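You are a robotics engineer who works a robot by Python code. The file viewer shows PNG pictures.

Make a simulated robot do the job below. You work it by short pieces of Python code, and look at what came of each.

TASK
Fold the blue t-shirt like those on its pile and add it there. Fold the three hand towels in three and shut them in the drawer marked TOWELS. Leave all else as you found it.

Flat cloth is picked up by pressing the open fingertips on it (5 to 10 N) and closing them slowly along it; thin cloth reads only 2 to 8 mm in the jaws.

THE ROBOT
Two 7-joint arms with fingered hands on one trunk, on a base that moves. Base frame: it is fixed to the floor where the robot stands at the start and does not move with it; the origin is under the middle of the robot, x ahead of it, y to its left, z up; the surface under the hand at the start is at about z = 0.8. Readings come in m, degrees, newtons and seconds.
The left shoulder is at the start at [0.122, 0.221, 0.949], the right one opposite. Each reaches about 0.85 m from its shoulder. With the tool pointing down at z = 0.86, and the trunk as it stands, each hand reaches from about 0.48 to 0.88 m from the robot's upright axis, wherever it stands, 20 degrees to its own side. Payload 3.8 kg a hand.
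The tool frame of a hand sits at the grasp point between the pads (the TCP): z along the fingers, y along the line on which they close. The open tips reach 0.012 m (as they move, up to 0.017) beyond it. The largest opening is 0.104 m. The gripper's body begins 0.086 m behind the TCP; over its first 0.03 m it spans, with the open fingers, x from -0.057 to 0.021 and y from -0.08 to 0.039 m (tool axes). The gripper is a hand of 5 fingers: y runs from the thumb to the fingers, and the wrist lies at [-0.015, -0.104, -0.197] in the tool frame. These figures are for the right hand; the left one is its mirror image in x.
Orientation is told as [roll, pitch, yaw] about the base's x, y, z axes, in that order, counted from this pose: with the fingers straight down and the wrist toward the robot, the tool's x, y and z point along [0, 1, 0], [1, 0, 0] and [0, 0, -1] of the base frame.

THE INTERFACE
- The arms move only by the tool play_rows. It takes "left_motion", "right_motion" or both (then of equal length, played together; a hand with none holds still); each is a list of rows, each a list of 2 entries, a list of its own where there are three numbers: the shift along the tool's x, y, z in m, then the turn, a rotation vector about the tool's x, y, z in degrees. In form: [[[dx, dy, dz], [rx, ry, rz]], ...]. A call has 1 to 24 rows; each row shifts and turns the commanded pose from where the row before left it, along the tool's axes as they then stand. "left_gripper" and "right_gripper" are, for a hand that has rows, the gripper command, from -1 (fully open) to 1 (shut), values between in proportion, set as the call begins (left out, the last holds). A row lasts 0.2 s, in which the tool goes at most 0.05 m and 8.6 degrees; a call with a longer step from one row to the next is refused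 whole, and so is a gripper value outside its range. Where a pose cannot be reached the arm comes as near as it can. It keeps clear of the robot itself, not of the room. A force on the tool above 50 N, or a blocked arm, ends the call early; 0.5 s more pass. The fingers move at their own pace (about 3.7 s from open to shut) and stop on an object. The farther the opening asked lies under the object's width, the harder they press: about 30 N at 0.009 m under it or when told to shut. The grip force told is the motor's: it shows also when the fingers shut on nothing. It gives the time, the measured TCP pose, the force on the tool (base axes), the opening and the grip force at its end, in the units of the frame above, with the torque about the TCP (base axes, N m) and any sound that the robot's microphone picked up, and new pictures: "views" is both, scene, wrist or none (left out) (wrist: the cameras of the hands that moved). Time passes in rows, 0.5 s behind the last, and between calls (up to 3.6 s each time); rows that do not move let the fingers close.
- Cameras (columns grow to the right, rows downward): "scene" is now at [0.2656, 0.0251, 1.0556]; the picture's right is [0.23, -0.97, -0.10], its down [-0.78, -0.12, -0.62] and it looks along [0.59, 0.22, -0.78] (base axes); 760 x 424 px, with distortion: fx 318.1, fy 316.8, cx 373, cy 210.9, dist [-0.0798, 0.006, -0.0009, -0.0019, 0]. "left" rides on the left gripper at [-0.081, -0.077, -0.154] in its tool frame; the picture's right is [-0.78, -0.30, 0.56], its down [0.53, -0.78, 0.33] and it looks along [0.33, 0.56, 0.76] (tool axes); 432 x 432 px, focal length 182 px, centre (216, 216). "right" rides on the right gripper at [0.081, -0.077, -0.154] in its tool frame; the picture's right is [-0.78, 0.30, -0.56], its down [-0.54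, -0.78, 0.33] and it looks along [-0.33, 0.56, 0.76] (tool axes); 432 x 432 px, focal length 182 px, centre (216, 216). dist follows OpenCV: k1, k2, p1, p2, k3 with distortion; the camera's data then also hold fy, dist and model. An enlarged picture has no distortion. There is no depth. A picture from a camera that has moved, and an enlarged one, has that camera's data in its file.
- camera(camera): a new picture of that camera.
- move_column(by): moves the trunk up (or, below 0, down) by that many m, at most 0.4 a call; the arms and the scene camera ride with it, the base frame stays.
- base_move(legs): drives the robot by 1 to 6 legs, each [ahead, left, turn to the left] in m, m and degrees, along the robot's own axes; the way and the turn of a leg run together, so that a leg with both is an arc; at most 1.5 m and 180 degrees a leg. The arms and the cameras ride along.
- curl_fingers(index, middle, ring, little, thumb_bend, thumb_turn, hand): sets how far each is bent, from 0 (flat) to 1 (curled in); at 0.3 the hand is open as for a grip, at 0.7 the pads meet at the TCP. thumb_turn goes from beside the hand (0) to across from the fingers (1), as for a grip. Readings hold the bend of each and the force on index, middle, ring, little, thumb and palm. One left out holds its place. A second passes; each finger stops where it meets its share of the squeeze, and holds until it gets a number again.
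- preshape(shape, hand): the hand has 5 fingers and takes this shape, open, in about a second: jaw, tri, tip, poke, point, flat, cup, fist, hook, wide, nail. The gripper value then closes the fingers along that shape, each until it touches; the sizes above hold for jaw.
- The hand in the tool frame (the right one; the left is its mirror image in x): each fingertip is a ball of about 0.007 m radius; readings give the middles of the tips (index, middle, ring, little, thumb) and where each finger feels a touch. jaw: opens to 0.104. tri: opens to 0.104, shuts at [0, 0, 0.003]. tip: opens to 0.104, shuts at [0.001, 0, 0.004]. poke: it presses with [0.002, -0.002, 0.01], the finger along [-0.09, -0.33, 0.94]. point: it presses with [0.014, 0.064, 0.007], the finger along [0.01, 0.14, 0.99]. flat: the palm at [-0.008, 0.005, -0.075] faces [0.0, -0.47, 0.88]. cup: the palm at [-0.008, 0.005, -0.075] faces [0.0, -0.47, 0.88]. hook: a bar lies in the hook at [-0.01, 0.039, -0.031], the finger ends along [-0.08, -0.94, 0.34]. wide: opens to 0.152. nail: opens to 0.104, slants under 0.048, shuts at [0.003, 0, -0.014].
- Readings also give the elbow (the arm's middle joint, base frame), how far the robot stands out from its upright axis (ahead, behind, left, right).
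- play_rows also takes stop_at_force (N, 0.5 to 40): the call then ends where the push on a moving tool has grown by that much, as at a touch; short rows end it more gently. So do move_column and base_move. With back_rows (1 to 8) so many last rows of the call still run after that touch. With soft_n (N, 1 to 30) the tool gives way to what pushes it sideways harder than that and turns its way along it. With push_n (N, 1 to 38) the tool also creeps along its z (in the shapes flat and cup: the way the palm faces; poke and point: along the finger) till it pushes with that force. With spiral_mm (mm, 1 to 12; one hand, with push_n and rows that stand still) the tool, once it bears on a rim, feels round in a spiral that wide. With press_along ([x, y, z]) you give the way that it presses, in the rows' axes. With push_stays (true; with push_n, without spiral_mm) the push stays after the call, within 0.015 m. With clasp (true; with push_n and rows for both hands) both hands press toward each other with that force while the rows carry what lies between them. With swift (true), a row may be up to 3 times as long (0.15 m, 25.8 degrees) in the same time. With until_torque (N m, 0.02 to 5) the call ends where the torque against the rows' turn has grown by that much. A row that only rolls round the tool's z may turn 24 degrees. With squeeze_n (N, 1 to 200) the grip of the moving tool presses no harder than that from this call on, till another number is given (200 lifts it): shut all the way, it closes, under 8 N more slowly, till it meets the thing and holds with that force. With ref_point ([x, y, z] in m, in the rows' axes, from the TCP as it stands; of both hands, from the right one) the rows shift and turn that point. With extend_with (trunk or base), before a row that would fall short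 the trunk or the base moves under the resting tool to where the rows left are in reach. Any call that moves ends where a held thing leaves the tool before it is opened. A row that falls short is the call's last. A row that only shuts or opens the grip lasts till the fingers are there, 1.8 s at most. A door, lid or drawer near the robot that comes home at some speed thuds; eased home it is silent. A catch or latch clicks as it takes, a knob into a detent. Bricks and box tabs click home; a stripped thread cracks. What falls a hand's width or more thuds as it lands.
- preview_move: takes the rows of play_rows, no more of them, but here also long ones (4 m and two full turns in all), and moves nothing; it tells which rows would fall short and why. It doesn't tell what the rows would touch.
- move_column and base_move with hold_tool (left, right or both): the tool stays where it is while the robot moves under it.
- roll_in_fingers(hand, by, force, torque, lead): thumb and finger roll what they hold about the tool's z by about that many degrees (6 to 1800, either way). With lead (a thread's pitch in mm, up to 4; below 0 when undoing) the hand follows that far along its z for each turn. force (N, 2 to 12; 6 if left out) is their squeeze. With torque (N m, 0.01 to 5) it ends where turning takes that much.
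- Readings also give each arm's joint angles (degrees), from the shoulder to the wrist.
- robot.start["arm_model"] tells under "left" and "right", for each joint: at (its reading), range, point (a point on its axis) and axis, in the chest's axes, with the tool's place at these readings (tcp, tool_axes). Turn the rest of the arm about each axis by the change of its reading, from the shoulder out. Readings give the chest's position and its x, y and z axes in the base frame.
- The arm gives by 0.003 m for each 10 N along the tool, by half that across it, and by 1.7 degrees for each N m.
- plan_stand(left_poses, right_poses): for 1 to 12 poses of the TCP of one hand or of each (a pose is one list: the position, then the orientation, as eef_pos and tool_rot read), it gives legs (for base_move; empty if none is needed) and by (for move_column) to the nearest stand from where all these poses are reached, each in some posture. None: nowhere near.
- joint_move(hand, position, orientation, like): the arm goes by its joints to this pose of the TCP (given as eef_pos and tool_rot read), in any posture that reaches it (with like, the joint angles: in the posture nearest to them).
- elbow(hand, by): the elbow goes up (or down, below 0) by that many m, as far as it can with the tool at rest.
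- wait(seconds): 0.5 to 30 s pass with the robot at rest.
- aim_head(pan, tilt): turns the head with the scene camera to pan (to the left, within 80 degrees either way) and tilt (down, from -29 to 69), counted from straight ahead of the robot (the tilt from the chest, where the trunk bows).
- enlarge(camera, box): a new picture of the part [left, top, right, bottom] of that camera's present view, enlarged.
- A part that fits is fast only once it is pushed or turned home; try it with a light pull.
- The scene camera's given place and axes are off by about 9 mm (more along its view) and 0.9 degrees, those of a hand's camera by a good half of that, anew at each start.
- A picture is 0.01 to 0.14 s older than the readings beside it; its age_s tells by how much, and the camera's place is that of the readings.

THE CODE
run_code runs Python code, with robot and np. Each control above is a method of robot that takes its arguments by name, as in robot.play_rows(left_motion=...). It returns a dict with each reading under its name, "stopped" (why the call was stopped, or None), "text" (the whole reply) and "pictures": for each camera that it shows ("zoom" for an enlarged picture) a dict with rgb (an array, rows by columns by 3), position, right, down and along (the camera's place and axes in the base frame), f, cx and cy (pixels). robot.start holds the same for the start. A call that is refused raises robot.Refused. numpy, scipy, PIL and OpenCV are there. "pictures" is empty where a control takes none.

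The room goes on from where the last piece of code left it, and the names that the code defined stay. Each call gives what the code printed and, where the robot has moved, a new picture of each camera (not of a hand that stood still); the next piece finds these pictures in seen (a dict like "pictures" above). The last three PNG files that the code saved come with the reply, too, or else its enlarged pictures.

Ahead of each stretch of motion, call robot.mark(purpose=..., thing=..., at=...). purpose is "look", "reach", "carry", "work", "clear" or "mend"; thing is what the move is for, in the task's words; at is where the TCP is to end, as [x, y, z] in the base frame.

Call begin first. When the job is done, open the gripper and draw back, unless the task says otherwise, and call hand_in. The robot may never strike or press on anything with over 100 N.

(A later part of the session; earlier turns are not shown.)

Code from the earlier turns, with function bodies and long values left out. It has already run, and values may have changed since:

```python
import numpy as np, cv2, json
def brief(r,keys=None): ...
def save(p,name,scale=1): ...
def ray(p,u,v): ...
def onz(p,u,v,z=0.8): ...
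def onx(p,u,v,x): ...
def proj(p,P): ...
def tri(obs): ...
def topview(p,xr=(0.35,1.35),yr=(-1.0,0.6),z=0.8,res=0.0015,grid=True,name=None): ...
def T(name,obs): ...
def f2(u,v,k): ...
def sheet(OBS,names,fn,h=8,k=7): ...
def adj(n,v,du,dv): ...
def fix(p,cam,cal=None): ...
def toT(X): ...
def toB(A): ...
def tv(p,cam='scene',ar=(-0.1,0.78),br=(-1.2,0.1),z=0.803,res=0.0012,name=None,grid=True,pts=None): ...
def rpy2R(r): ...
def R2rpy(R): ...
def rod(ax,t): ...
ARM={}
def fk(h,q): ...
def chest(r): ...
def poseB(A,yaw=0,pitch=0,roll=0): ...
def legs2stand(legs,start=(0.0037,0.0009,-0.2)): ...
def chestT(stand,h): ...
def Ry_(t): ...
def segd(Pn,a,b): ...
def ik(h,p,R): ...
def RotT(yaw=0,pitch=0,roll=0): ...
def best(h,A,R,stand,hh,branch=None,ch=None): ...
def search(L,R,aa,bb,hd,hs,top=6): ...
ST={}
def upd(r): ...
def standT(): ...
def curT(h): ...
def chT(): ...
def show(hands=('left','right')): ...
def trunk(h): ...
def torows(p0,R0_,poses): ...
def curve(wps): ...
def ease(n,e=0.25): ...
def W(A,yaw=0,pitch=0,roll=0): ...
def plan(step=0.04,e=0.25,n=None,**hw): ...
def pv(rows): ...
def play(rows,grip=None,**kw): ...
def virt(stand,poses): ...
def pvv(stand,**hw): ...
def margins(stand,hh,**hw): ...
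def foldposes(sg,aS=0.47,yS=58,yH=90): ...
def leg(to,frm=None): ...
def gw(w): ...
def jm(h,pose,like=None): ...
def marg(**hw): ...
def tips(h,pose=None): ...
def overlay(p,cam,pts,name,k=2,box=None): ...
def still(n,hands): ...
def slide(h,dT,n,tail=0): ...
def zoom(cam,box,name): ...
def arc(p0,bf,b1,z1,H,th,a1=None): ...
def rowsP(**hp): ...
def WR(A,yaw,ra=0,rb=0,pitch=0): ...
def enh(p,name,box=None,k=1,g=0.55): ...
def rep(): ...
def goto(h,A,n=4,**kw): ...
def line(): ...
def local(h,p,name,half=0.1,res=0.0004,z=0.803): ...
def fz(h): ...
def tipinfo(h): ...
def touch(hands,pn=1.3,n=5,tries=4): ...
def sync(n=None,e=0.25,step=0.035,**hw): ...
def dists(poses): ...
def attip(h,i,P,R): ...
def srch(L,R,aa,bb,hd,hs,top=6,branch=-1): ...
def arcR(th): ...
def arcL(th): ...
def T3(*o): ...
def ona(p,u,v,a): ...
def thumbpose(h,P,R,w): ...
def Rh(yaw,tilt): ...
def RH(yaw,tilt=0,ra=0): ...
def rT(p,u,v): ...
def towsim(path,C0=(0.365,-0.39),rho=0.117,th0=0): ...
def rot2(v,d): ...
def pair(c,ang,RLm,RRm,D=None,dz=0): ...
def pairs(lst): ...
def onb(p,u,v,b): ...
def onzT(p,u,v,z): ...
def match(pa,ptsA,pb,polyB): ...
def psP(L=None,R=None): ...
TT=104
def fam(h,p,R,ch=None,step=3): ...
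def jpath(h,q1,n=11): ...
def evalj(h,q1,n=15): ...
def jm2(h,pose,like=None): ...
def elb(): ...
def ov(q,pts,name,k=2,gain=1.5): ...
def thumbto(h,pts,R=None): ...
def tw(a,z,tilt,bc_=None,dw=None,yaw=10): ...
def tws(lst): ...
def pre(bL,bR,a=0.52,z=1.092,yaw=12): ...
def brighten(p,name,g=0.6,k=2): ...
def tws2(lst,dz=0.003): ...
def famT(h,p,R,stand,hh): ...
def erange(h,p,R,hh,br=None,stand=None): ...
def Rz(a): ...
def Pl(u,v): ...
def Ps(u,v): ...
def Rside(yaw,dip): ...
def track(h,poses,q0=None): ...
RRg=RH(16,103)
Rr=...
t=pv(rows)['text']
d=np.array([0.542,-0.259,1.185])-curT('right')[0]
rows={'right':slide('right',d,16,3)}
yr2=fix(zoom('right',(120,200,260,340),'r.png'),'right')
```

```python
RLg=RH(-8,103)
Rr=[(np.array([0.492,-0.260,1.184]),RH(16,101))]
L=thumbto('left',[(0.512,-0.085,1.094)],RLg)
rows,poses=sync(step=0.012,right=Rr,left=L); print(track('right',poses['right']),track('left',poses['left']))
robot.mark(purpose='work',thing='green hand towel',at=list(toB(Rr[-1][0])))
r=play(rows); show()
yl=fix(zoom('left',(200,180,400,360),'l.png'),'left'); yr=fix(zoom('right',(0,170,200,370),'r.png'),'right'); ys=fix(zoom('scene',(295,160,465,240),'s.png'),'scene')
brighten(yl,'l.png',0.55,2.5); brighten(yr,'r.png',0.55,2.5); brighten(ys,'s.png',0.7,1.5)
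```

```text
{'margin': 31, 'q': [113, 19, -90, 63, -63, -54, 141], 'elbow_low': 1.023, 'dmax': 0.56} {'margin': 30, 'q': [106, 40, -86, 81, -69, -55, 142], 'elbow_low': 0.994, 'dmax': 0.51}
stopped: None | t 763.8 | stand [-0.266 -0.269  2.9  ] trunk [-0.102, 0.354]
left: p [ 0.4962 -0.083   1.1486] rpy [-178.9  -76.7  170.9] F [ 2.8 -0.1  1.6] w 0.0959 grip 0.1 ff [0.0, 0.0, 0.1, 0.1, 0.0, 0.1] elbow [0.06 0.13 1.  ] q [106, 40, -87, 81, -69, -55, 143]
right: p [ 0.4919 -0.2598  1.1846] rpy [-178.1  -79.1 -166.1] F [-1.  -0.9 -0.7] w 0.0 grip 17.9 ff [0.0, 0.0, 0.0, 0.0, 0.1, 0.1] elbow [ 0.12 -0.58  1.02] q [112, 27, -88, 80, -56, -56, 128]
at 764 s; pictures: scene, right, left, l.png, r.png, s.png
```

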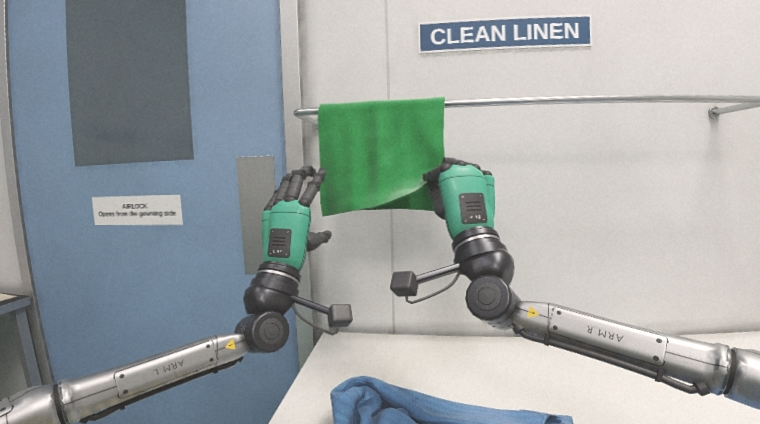

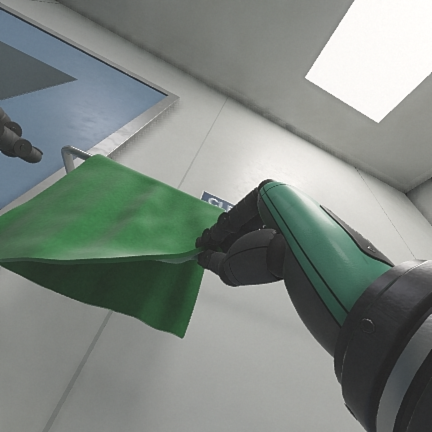

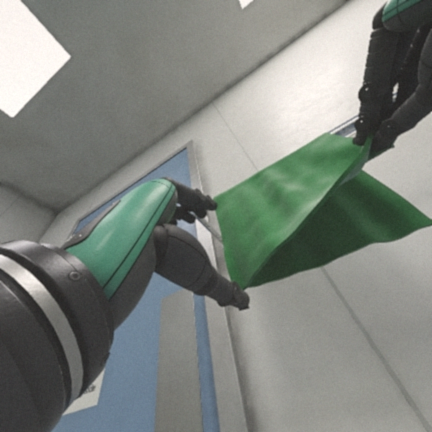

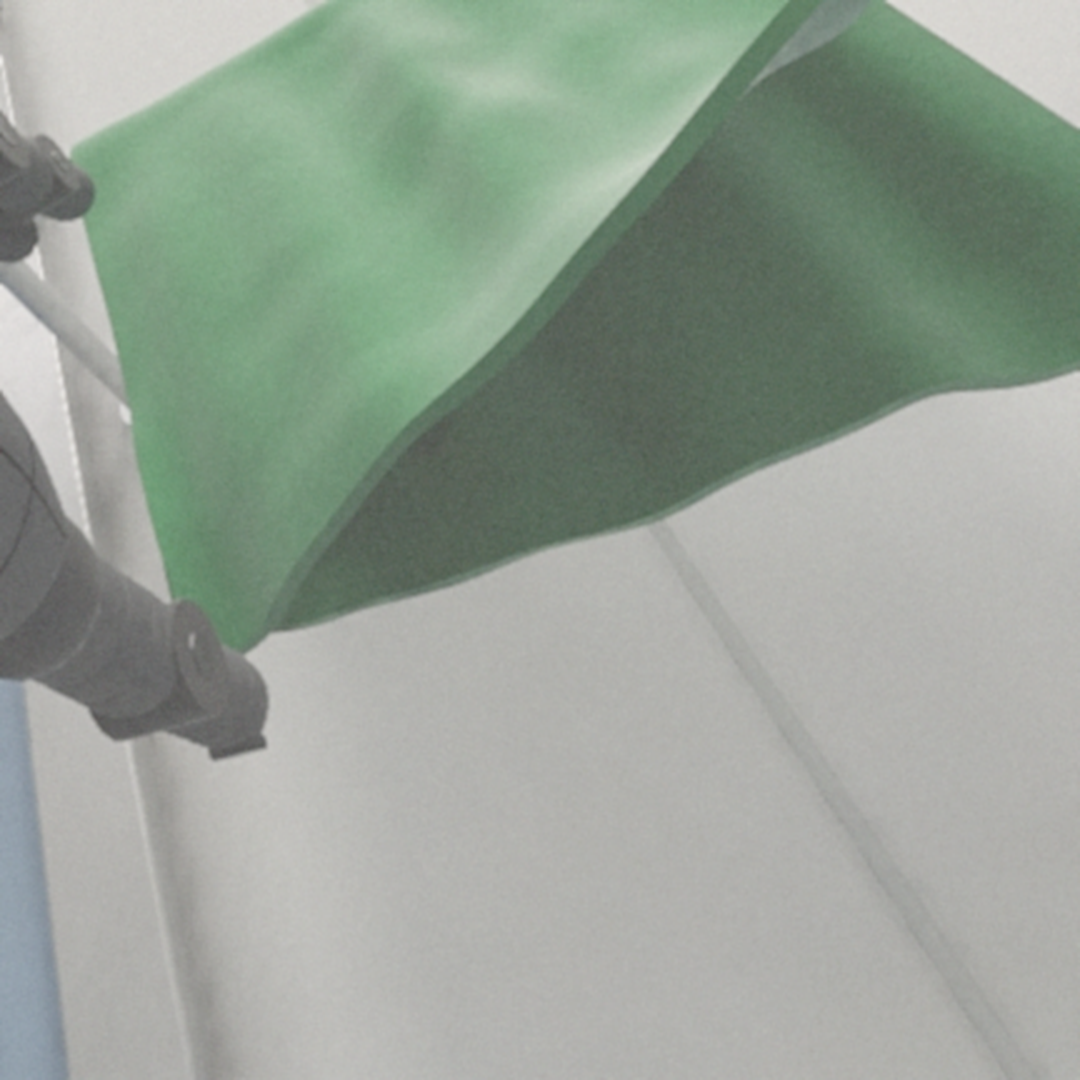

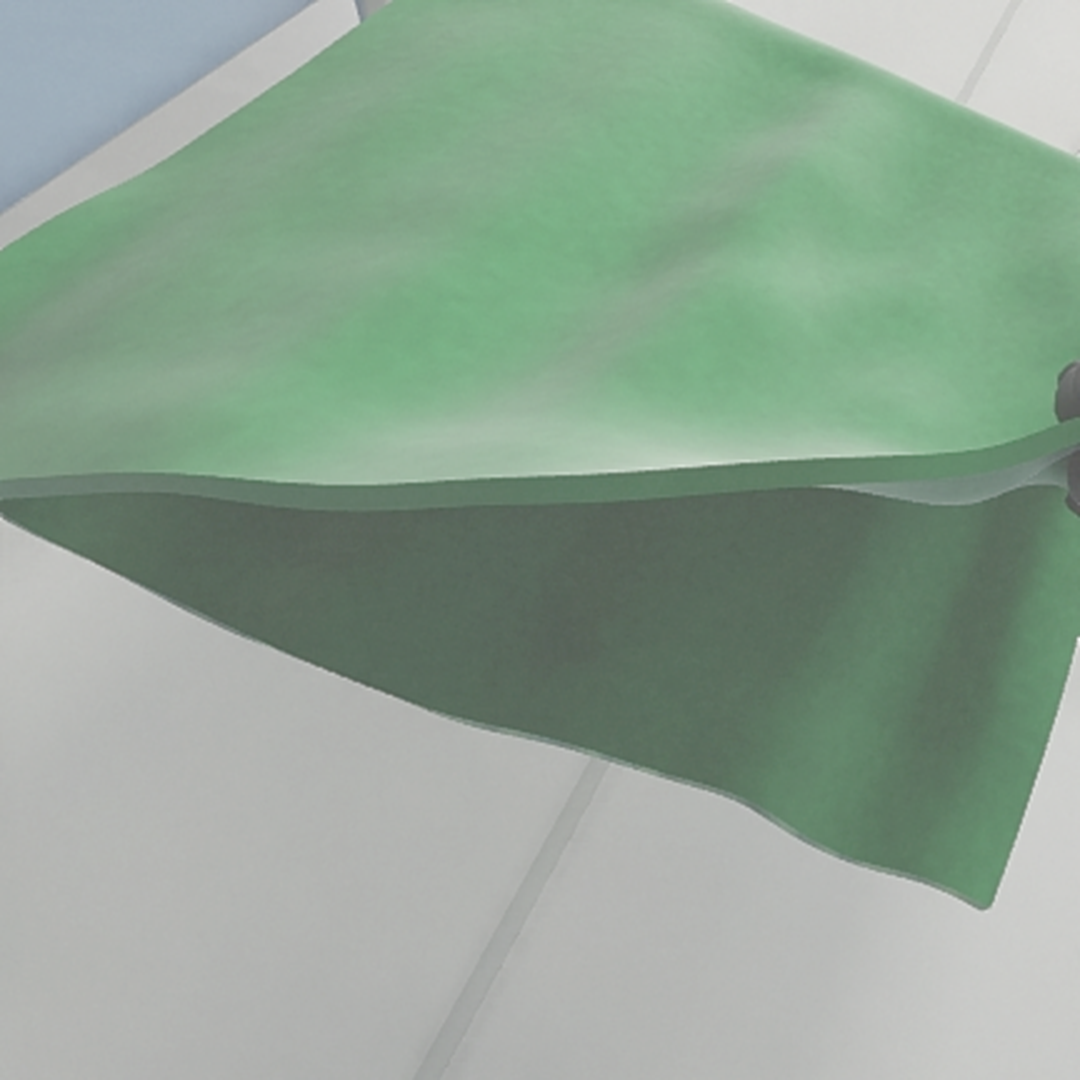

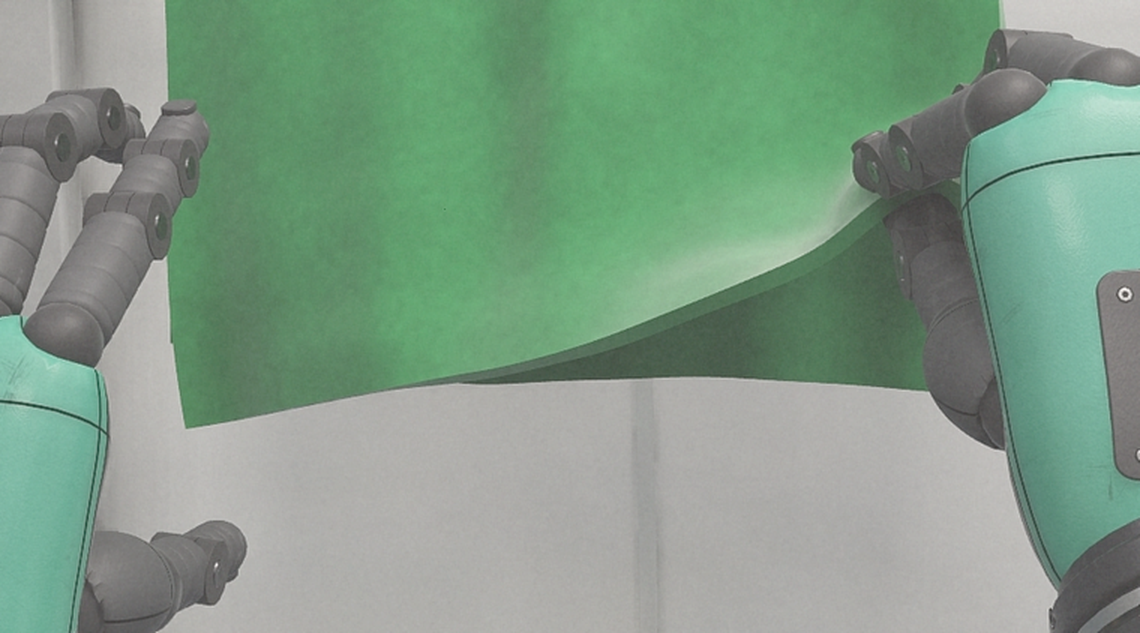

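```python
import inspect
show()
yl=zoom('left',(116,116,316,316),'yl.png')
ys=zoom('scene',(150,40,610,400),'ys.png')
brighten(yl,'yl.png',0.7,2); brighten(ys,'ys.png',0.7,1.5)
pl=robot.camera(camera='left')['pictures']['left']; brighten(pl,'pl.png',0.7,2)
print(yl['rgb'].shape,ys['rgb'].shape)
print(np.round(tips('left'),3)); print(np.round(tips('right'),3))
```

```text
stopped: None | t 763.8 | stand [-0.266 -0.269  2.9  ] trunk [-0.102, 0.354]
left: p [ 0.4962 -0.083   1.1486] rpy [-178.9  -76.7  170.9] F [ 2.8 -0.1  1.6] w 0.0959 grip 0.1 ff [0.0, 0.0, 0.1, 0.1, 0.0, 0.1] elbow [0.06 0.13 1.  ] q [106, 40, -87, 81, -69, -55, 143]
right: p [ 0.4919 -0.2598  1.1846] rpy [-178.1  -79.1 -166.1] F [-1.  -0.9 -0.7] w 0.0 grip 17.9 ff [0.0, 0.0, 0.0, 0.0, 0.1, 0.1] elbow [ 0.12 -0.58  1.02] q [112, 27, -88, 80, -56, -56, 128]
(432, 432, 3) (422, 760, 3)
[[ 0.487 -0.087  1.203]
 [ 0.489 -0.071  1.203]
 [ 0.488 -0.054  1.202]
 [ 0.474 -0.036  1.196]
 [ 0.512 -0.085  1.095]]
[[ 0.493 -0.249  1.188]
 [ 0.499 -0.269  1.187]
 [ 0.499 -0.286  1.185]
 [ 0.492 -0.305  1.184]
 [ 0.497 -0.257  1.176]]
at 764 s; pictures: yl.png, ys.png, pl.png
```

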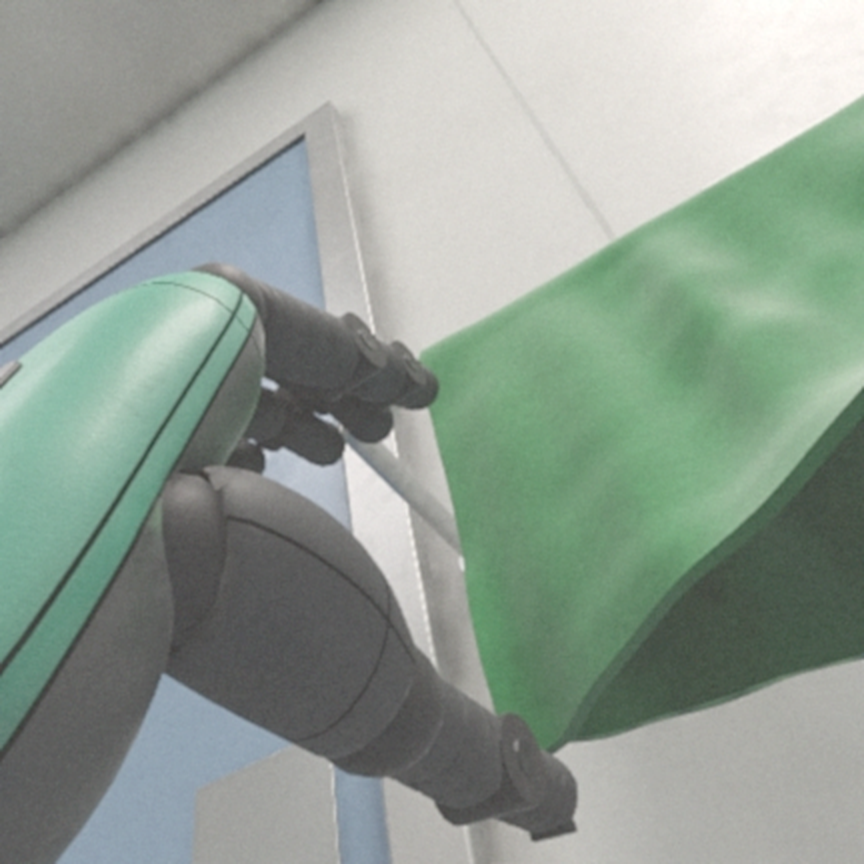

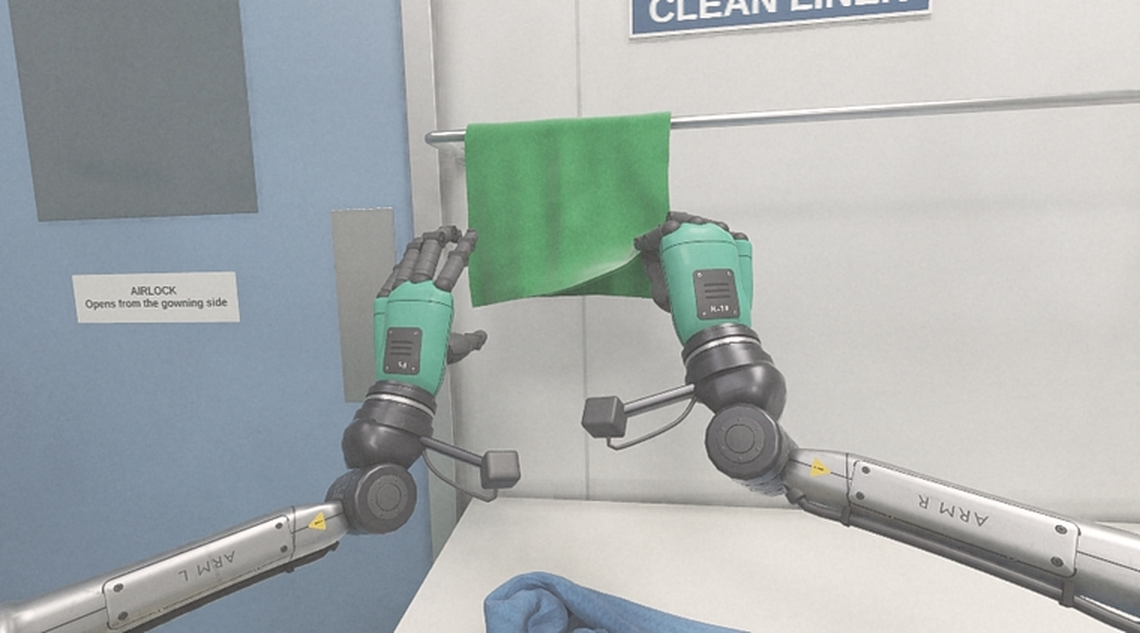

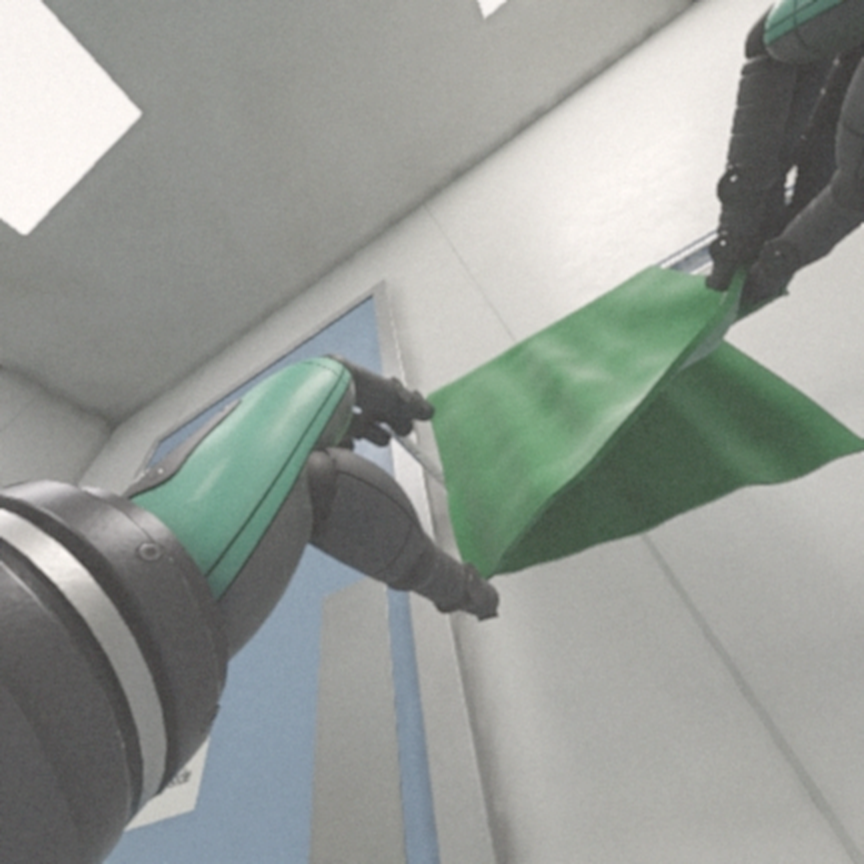

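```python
ys=zoom('scene',(320,150,440,230),'ys.png'); brighten(ys,'ys.png',0.8,1.5)
yl=zoom('left',(216,216,336,316),'yl.png'); brighten(yl,'yl.png',0.7,2)
print(ys['rgb'].shape,yl['rgb'].shape)
qs=fix(ys,'scene'); ql=fix(yl,'left')
print(proj(qs,toB(tips('left')[4]))*1.5, proj(ql,toB(tips('left')[4]))*2)
```

```text
(422, 760, 3) (432, 432, 3)
[[163.3309 652.8402]] [[176.2319 644.0934]]
at 764 s; pictures: ys.png, yl.png
```

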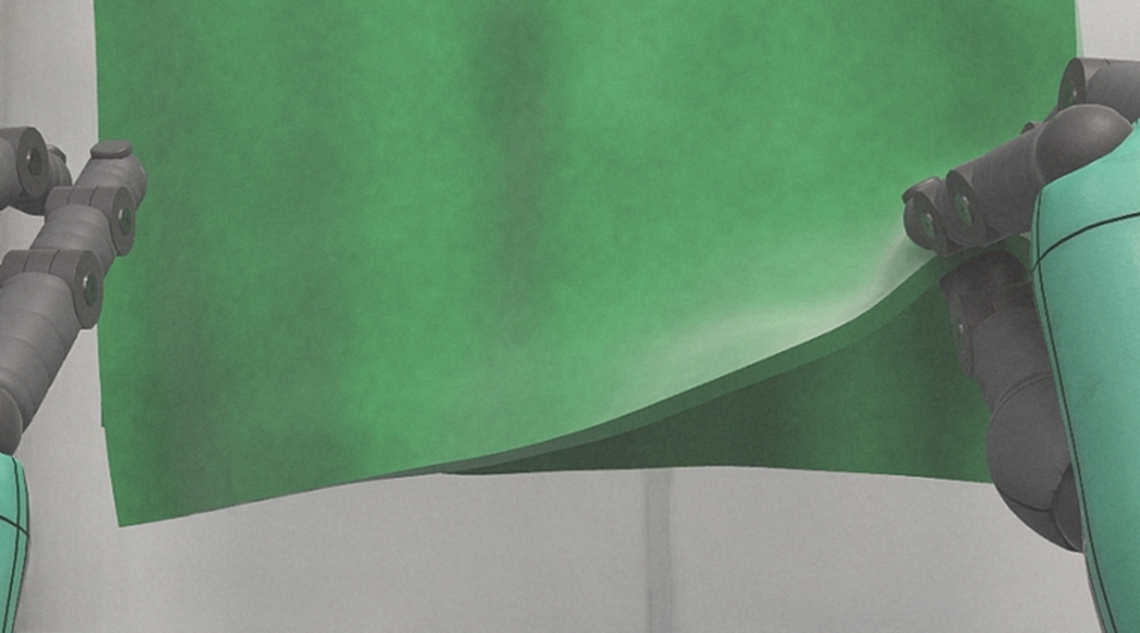

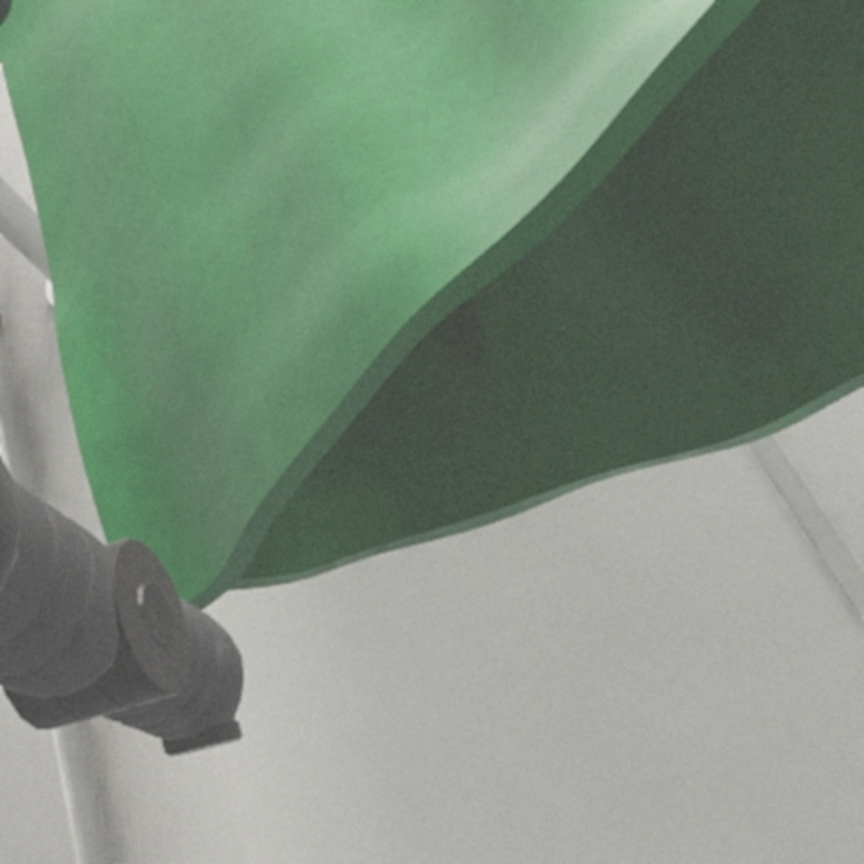

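```python
polyS=np.array([(120,527),(230,505),(340,486),(440,464),(540,441),(640,408),(740,367),(850,321),(900,285)])/1.5
ptsL=[tuple(np.array(x)/2) for x in [(195,600),(220,570),(260,510),(330,415),(410,320),(520,220)]]
match(ql,ptsL,qs,polyS)
print('back'); polyB=np.array([(300,478),(440,474),(560,472),(720,466),(850,474),(985,483)])/1.5
match(ql,[tuple(np.array(x)/2) for x in [(240,584),(380,552),(500,518),(620,474),(760,433)]],qs,polyB)
print('side'); polyE=np.array([(95,0),(100,200),(104,425),(120,527)])/1.5
match(ql,[tuple(np.array(x)/2) for x in [(5,70),(50,260),(70,400),(105,535)]],qs,polyE)
```

```text
(np.float64(97.5), np.float64(300.0)) [111. 345.] (array([ 0.5577, -0.0741,  1.1195]), [0.0, 0.0])
(np.float64(110.0), np.float64(285.0)) [126. 342.] (array([ 0.5545, -0.0807,  1.121 ]), [0.0001, 0.0001])
(np.float64(130.0), np.float64(255.0)) [150. 337.] (array([ 0.5466, -0.0919,  1.1237]), [0.0001, 0.0001])
(np.float64(165.0), np.float64(207.5)) [190. 330.] (array([ 0.5353, -0.1091,  1.1273]), [0.0001, 0.0001])
(np.float64(205.0), np.float64(160.0)) [232. 323.] (array([ 0.5262, -0.1261,  1.1308]), [0.0002, 0.0002])
(np.float64(260.0), np.float64(110.0)) [288. 311.] (array([ 0.5217, -0.1459,  1.1352]), [0.0001, 0.0001])
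back
(np.float64(120.0), np.float64(292.0)) [200. 319.] (array([ 0.5719, -0.0913,  1.1255]), [0.0129, 0.0129])
(np.float64(190.0), np.float64(276.0)) [200. 319.] (array([ 0.5826, -0.1012,  1.1261]), [0.0007, 0.0007])
(np.float64(250.0), np.float64(259.0)) [251. 317.] (array([ 0.5868, -0.1206,  1.1259]), [0.0003, 0.0003])
(np.float64(310.0), np.float64(237.0)) [307. 316.] (array([ 0.5886, -0.1415,  1.126 ]), [0.0002, 0.0002])
(np.float64(380.0), np.float64(216.5)) [370. 315.] (array([ 0.5936, -0.1644,  1.1257]), [0.0002, 0.0002])
side
(np.float64(2.5), np.float64(35.0)) [63.  0.] (array([ 0.5472, -0.0663,  1.2422]), [0.0007, 0.0007])
(np.float64(25.0), np.float64(130.0)) [66. 94.] (array([ 0.5752, -0.0563,  1.2104]), [0.0, 0.0])
(np.float64(35.0), np.float64(200.0)) [ 68. 221.] (array([ 0.5596, -0.0599,  1.1647]), [0.0, 0.0])
(np.float64(52.5), np.float64(267.5)) [ 69. 271.] (array([ 0.5755, -0.0544,  1.1453]), [0.0, 0.0])
at 764 s; pictures: none, as the robot has not moved
```

```python
b=-0.083
pts=[(0.545,b,1.099),(0.563,b,1.107),(0.564,b,1.125),(0.557,b+0.003,1.139),(0.542,b+0.006,1.149),(0.528,b+0.008,1.155)]
wl=thumbto('left',pts)
rows,poses=sync(step=0.008,left=wl)
print(len(rows['left']),track('left',poses['left']))
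robot.mark(purpose='reach',thing='green hand towel',at=list(toB(wl[-1][0])))
r=play(rows); show()
ys=zoom('scene',(260,130,460,250),'ys.png'); brighten(ys,'ys.png',0.8,1.5)
yl=zoom('left',(136,136,336,336),'yl.png'); brighten(yl,'yl.png',0.7,2)
```

```text
17 {'margin': 19, 'q': [108, 30, -87, 62, -75, -51, 153], 'elbow_low': 0.994, 'dmax': 0.563}
stopped: None | t 768.0 | stand [-0.266 -0.269  2.9  ] trunk [-0.102, 0.354]
left: p [ 0.5123 -0.0734  1.2086] rpy [179.  -76.9 172.9] F [3.  0.1 1.3] w 0.0959 grip 0.0 ff [0.1, 0.1, 0.0, 0.2, 0.0, 0.0] elbow [0.06 0.12 1.02] q [112, 38, -85, 75, -67, -48, 144]
right: p [ 0.4919 -0.2599  1.1847] rpy [-178.   -79.1 -166.1] F [-1.4 -1.  -0.3] w 0.0 grip 18.7 ff [0.0, 0.0, 0.0, 0.1, 0.0, 0.0] elbow [ 0.12 -0.58  1.02] q [112, 27, -88, 80, -56, -56, 128]
at 768 s; pictures: scene, left, ys.png, yl.png
```

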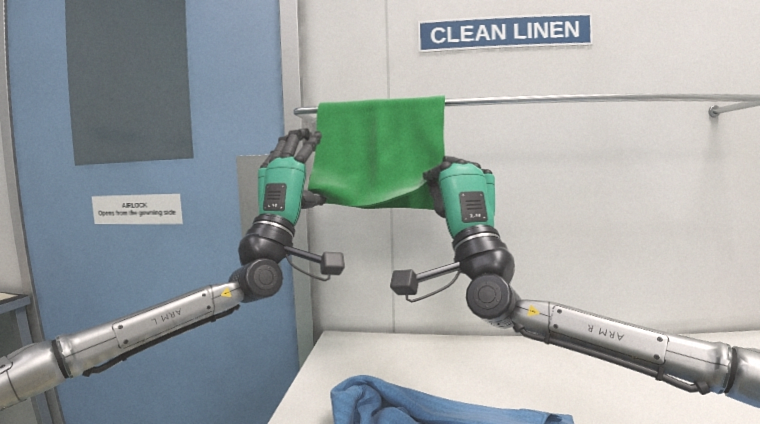

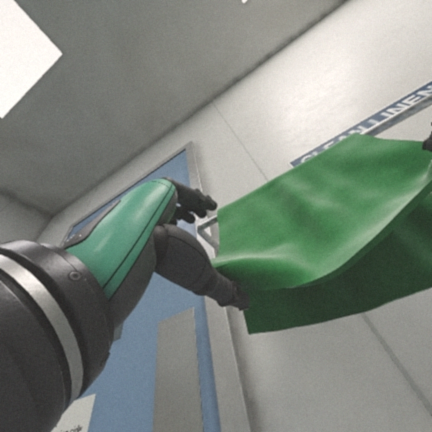

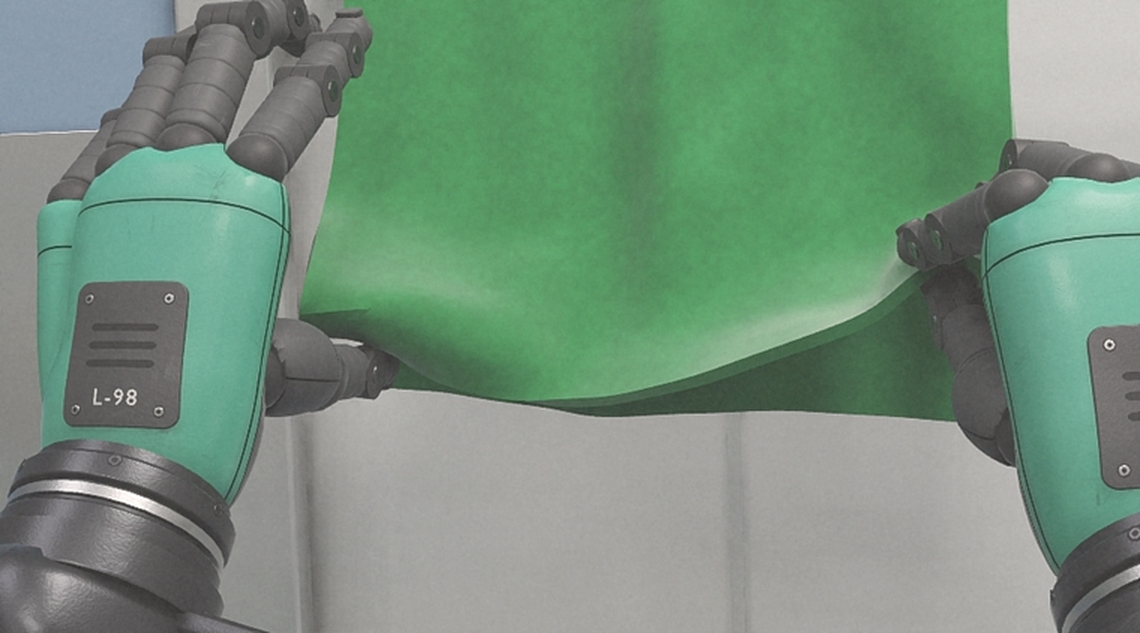

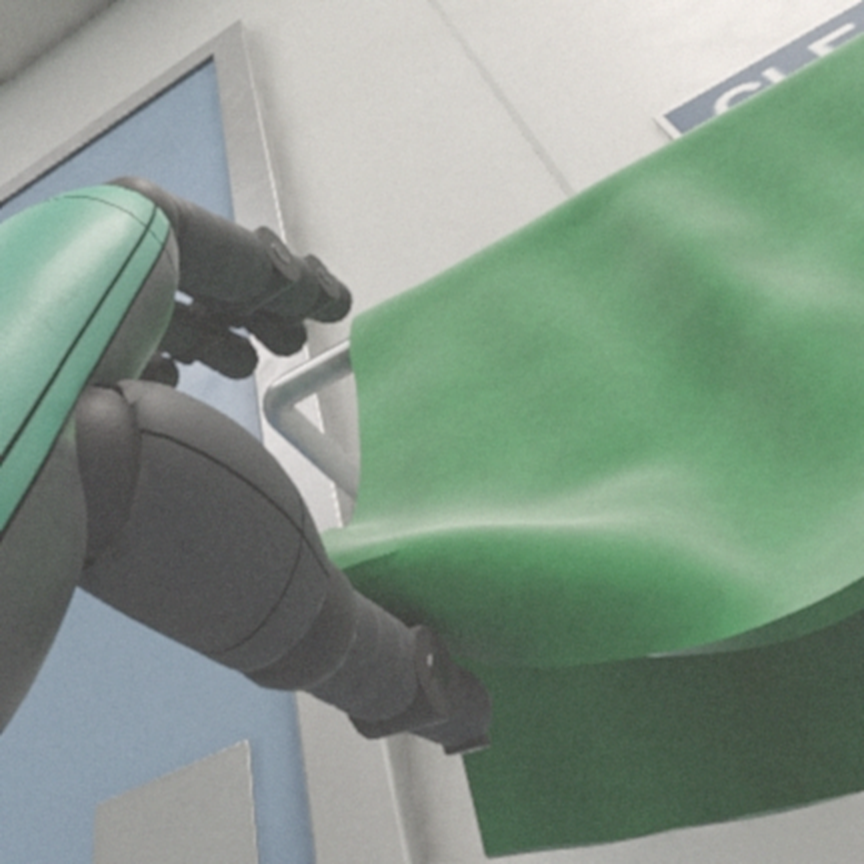

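```python
b=-0.083
wl=thumbto('left',[(0.537,b+0.004,1.132),(0.545,b,1.108),(0.556,b,1.100)])
rows,poses=sync(step=0.012,left=wl)
robot.mark(purpose='mend',thing='green hand towel',at=list(toB(wl[-1][0])))
r=play(rows); show(('left',))
ys=zoom('scene',(300,160,420,240),'ys.png'); brighten(ys,'ys.png',0.8,1.5)
yl=zoom('left',(190,190,320,320),'yl.png'); brighten(yl,'yl.png',0.7,2)
qs=fix(ys,'scene'); ql=fix(yl,'left')
print(proj(qs,toB(tips('left')[4]))*1.5, proj(ql,toB(tips('left')[4]))*2)
```

```text
stopped: None | t 769.7 | stand [-0.266 -0.269  2.9  ] trunk [-0.102, 0.354]
left: p [ 0.5407 -0.0811  1.1532] rpy [178.9 -76.8 172.9] F [ 2.8 -0.   1.7] w 0.0959 grip 0.1 ff [0.0, 0.1, 0.1, 0.0, 0.1, 0.0] elbow [0.08 0.1  1.  ] q [108, 32, -88, 65, -74, -53, 152]
[[361.2609 518.2676]] [[340.2516 703.721 ]]
at 771 s; pictures: scene, left, ys.png, yl.png
```

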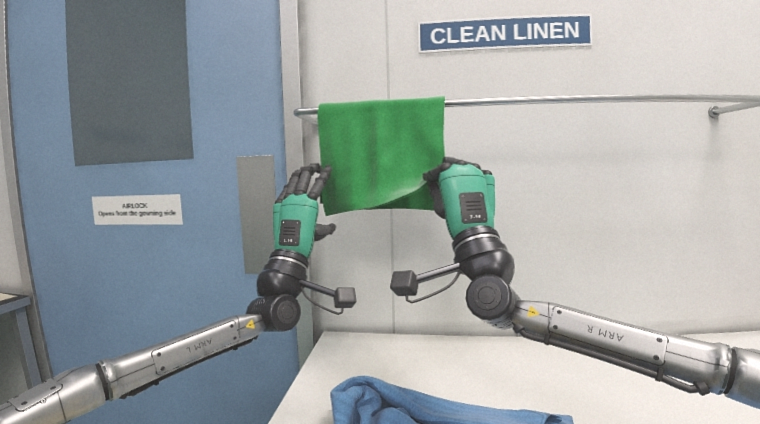

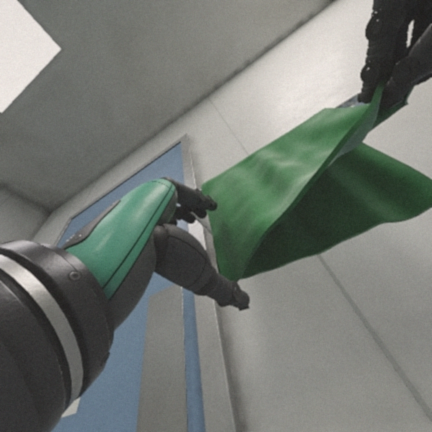

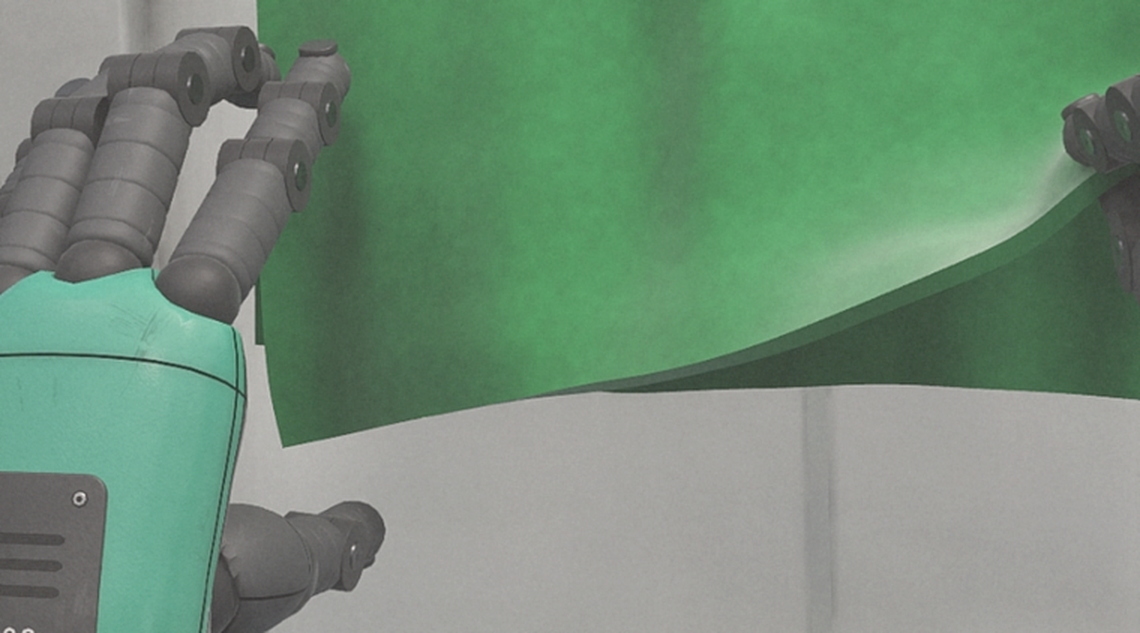

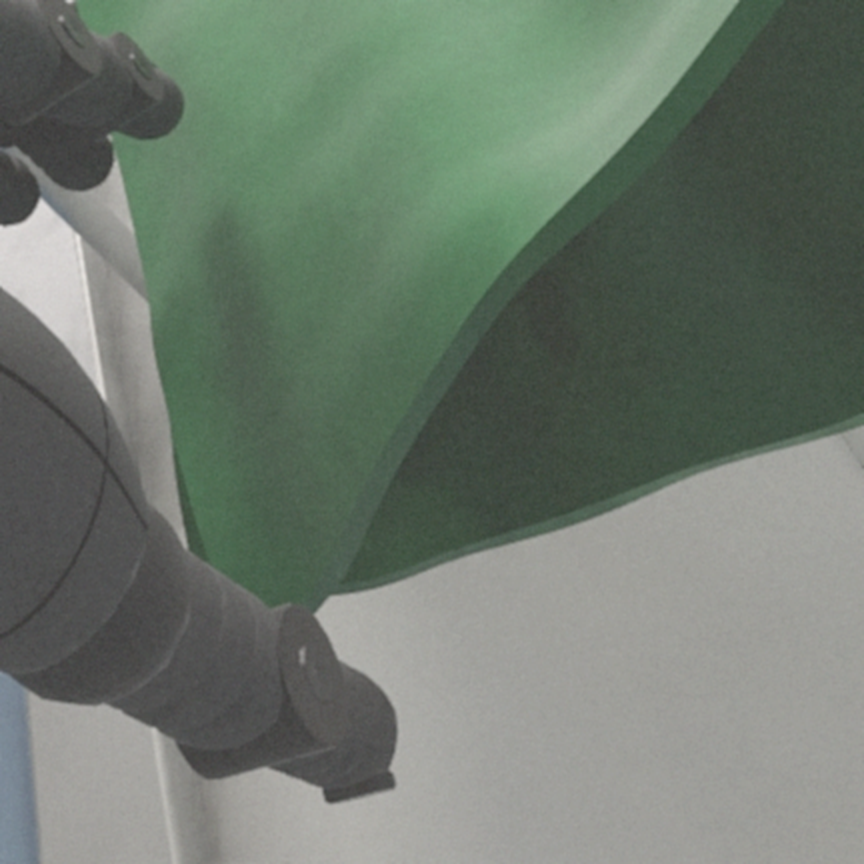

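```python
polyS=np.array([(283,447),(400,422),(520,398),(620,381),(720,357),(820,322),(920,280),(1030,228)])/1.5
match(ql,[tuple(np.array(x)/2) for x in [(305,605),(335,555),(375,465),(430,375),(500,275)]],qs,polyS)
print('thumb',T3((ql,345/2,730/2),(qs,358/1.5,530/1.5)),tips('left')[4])
print('index',T3((ql,148/2,100/2),(qs,322/1.5,78/1.5)),tips('left')[0])
polyB=np.array([(256,345),(400,375),(600,392),(720,389),(880,384),(1000,390)])/1.5
match(ql,[tuple(np.array(x)/2) for x in [(340,590),(460,555),(600,510),(720,460)]],qs,polyB)
```

```text
(np.float64(152.5), np.float64(302.5)) [234. 288.] (array([ 0.5662, -0.0786,  1.1191]), [0.0002, 0.0002])
(np.float64(167.5), np.float64(277.5)) [250. 285.] (array([ 0.5599, -0.0868,  1.1212]), [0.0002, 0.0002])
(np.float64(187.5), np.float64(232.5)) [280. 279.] (array([ 0.5481, -0.1003,  1.1247]), [0.0002, 0.0002])
(np.float64(215.0), np.float64(187.5)) [310. 273.] (array([ 0.5387, -0.1136,  1.1278]), [0.0, 0.0])
(np.float64(250.0), np.float64(137.5)) [347. 265.] (array([ 0.5302, -0.1283,  1.1312]), [0.0, 0.0])
thumb (array([ 0.5576, -0.0821,  1.0965]), [0.0003, 0.0003]) [ 0.5566 -0.0831  1.0995]
index (array([ 0.5341, -0.0845,  1.2044]), [0.0003, 0.0003]) [ 0.5317 -0.0855  1.2075]
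(np.float64(170.0), np.float64(295.0)) [243. 245.] (array([ 0.5923, -0.0758,  1.1325]), [0.0001, 0.0001])
(np.float64(230.0), np.float64(277.5)) [300. 253.] (array([ 0.5915, -0.0981,  1.1293]), [0.0, 0.0])
(np.float64(300.0), np.float64(255.0)) [361. 258.] (array([ 0.5916, -0.1217,  1.127 ]), [0.0002, 0.0002])
(np.float64(360.0), np.float64(230.0)) [413. 261.] (array([ 0.5897, -0.1418,  1.1258]), [0.0001, 0.0001])
at 771 s; pictures: none, as the robot has not moved
```

```python
pts=[(0.574,-0.085,1.103),(0.582,-0.085,1.112),(0.581,-0.085,1.123),(0.569,-0.084,1.130),(0.552,-0.081,1.137),(0.535,-0.078,1.147),(0.524,-0.076,1.157)]
for tl in (103,106,108,110):
    R=RH(-8,tl); wl=thumbto('left',pts,R); rows,poses=sync(step=0.008,left=wl)
    print(tl,len(rows['left']),track('left',poses['left']), np.round(tips('left',wl[2])[0],3))
print(ARM['left']['rng'])
```

```text
103 15 {'margin': 15, 'q': [109, 25, -87, 54, -77, -49, 157], 'elbow_low': 0.998, 'dmax': 0.58} [ 0.557 -0.087  1.231]
106 14 {'margin': 12, 'q': [108, 24, -87, 51, -80, -53, 160], 'elbow_low': 0.996, 'dmax': 0.585} [ 0.551 -0.086  1.23 ]
108 13 {'margin': 11, 'q': [108, 23, -87, 49, -82, -55, 161], 'elbow_low': 0.994, 'dmax': 0.589} [ 0.547 -0.086  1.229]
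110 13 {'margin': 9, 'q': [109, 22, -91, 47, -80, -59, 163], 'elbow_low': 1.0, 'dmax': 0.592} [ 0.544 -0.085  1.227]
[[ -66.  170.]
 [ -23.  147.]
 [-147.  147.]
 [   2.  144.]
 [-164.  164.]
 [-115.  115.]
 [-172.  172.]]
at 771 s; pictures: none, as the robot has not moved
```

```python
R=RH(-8,106); R3=RH(-8,103)
wl=thumbto('left',pts[:4],R)+thumbto('left',pts[4:],R3)
rows,poses=sync(n=18,step=0.012,left=wl)
print(pv(rows)['text'][:200])
robot.mark(purpose='reach',thing='green hand towel',at=list(toB(wl[-1][0])))
r=play(rows); show(('left',))
ys=zoom('scene',(260,130,460,250),'ys.png'); brighten(ys,'ys.png',0.8,1.5)
yl=zoom('left',(136,136,336,336),'yl.png'); brighten(yl,'yl.png',0.7,2)
```

```text
every row is in reach
left fingertips at the last pose, as now bent (base frame): [[0.897, 0.212, 1.266], [0.897, 0.229, 1.266], [0.893, 0.245, 1.265], [0.875, 0.261, 1.259], [0.921, 0.219, 1.157]]
stopped: None | t 774.9 | stand [-0.266 -0.269  2.9  ] trunk [-0.102, 0.354]
left: p [ 0.5083 -0.074   1.2109] rpy [-178.7  -77.1  170.8] F [ 3.1 -0.1  1.6] w 0.0959 grip 0.0 ff [0.0, 0.0, 0.0, 0.0, 0.0, 0.1] elbow [0.06 0.13 1.02] q [112, 38, -85, 76, -65, -48, 142]
at 775 s; pictures: scene, left, ys.png, yl.png
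```

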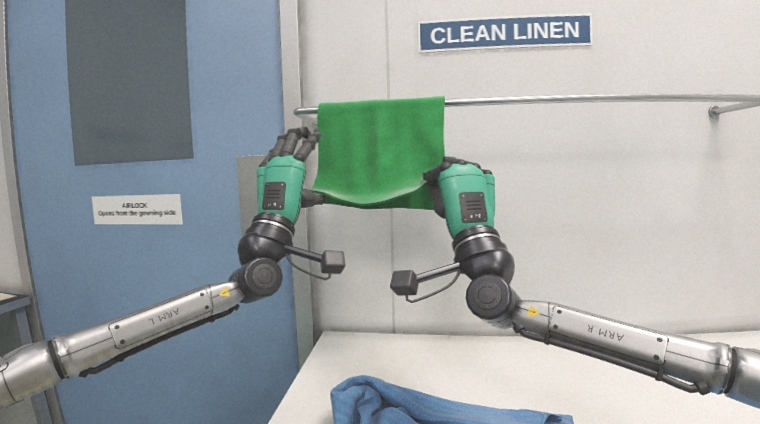

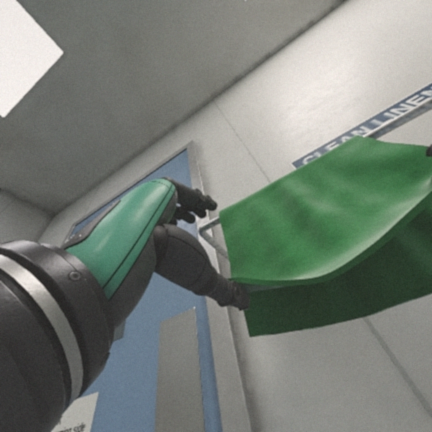

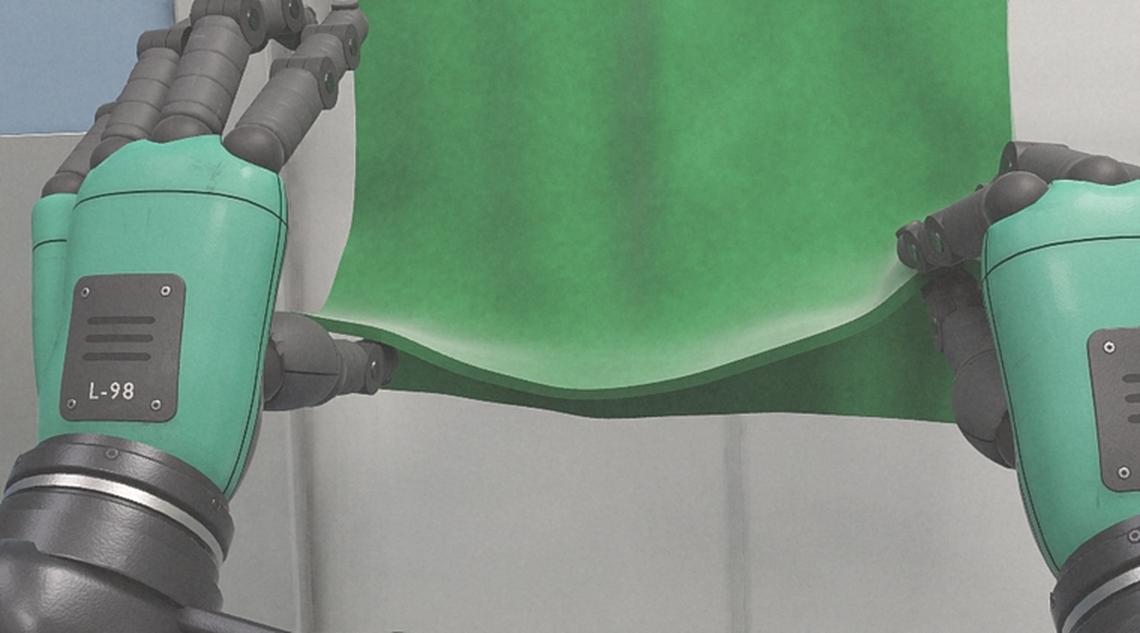

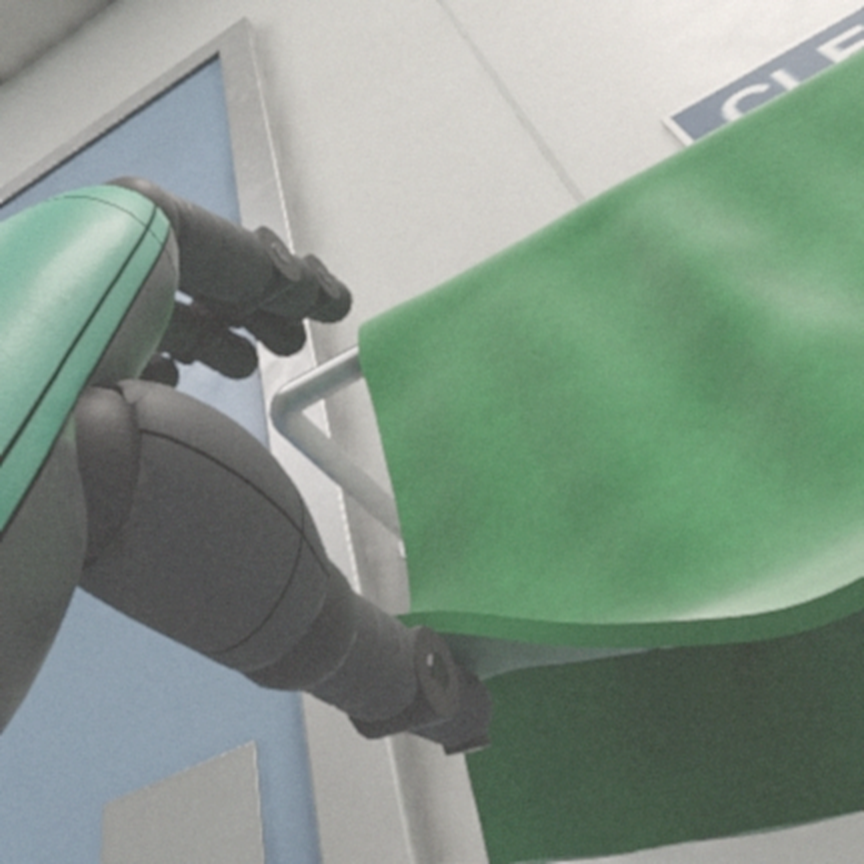

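```python
p,R=curT('left'); tgt=np.array([0.523,-0.0755,1.183])
robot.mark(purpose='reach',thing='green hand towel',at=list(toB(tgt)))
r=play({'left':slide('left',tgt-p,16,3)},grip={'left':1},squeeze_n=18); show(); print(ST['left_bend'],ST['right_bend'])
ys=zoom('scene',(260,130,460,250),'ys.png'); brighten(ys,'ys.png',0.8,1.5)
yl=zoom('left',(136,136,336,336),'yl.png'); brighten(yl,'yl.png',0.7,2)
```

```text
stopped: None | t 779.3 | stand [-0.266 -0.269  2.9  ] trunk [-0.102, 0.354]
left: p [ 0.5232 -0.0756  1.1831] rpy [-178.6  -77.1  170.8] F [ 2.8 -0.1  1.6] w 0.0 grip 18.3 ff [0.0, 0.0, 0.1, 0.0, 0.1, 0.0] elbow [0.07 0.12 1.01] q [110, 36, -86, 72, -70, -50, 146]
right: p [ 0.4921 -0.2599  1.1845] rpy [-178.1  -79.1 -166.1] F [-1.2 -1.  -0.5] w 0.0 grip 17.9 ff [0.0, 0.1, 0.0, 0.0, 0.1, 0.0] elbow [ 0.12 -0.58  1.02] q [112, 27, -88, 80, -56, -56, 128]
[0.69, 0.71, 0.72, 0.72, 0.7, 1.0] [0.69, 0.71, 0.72, 0.72, 0.7, 1.0]
at 780 s; pictures: scene, left, ys.png, yl.png
```

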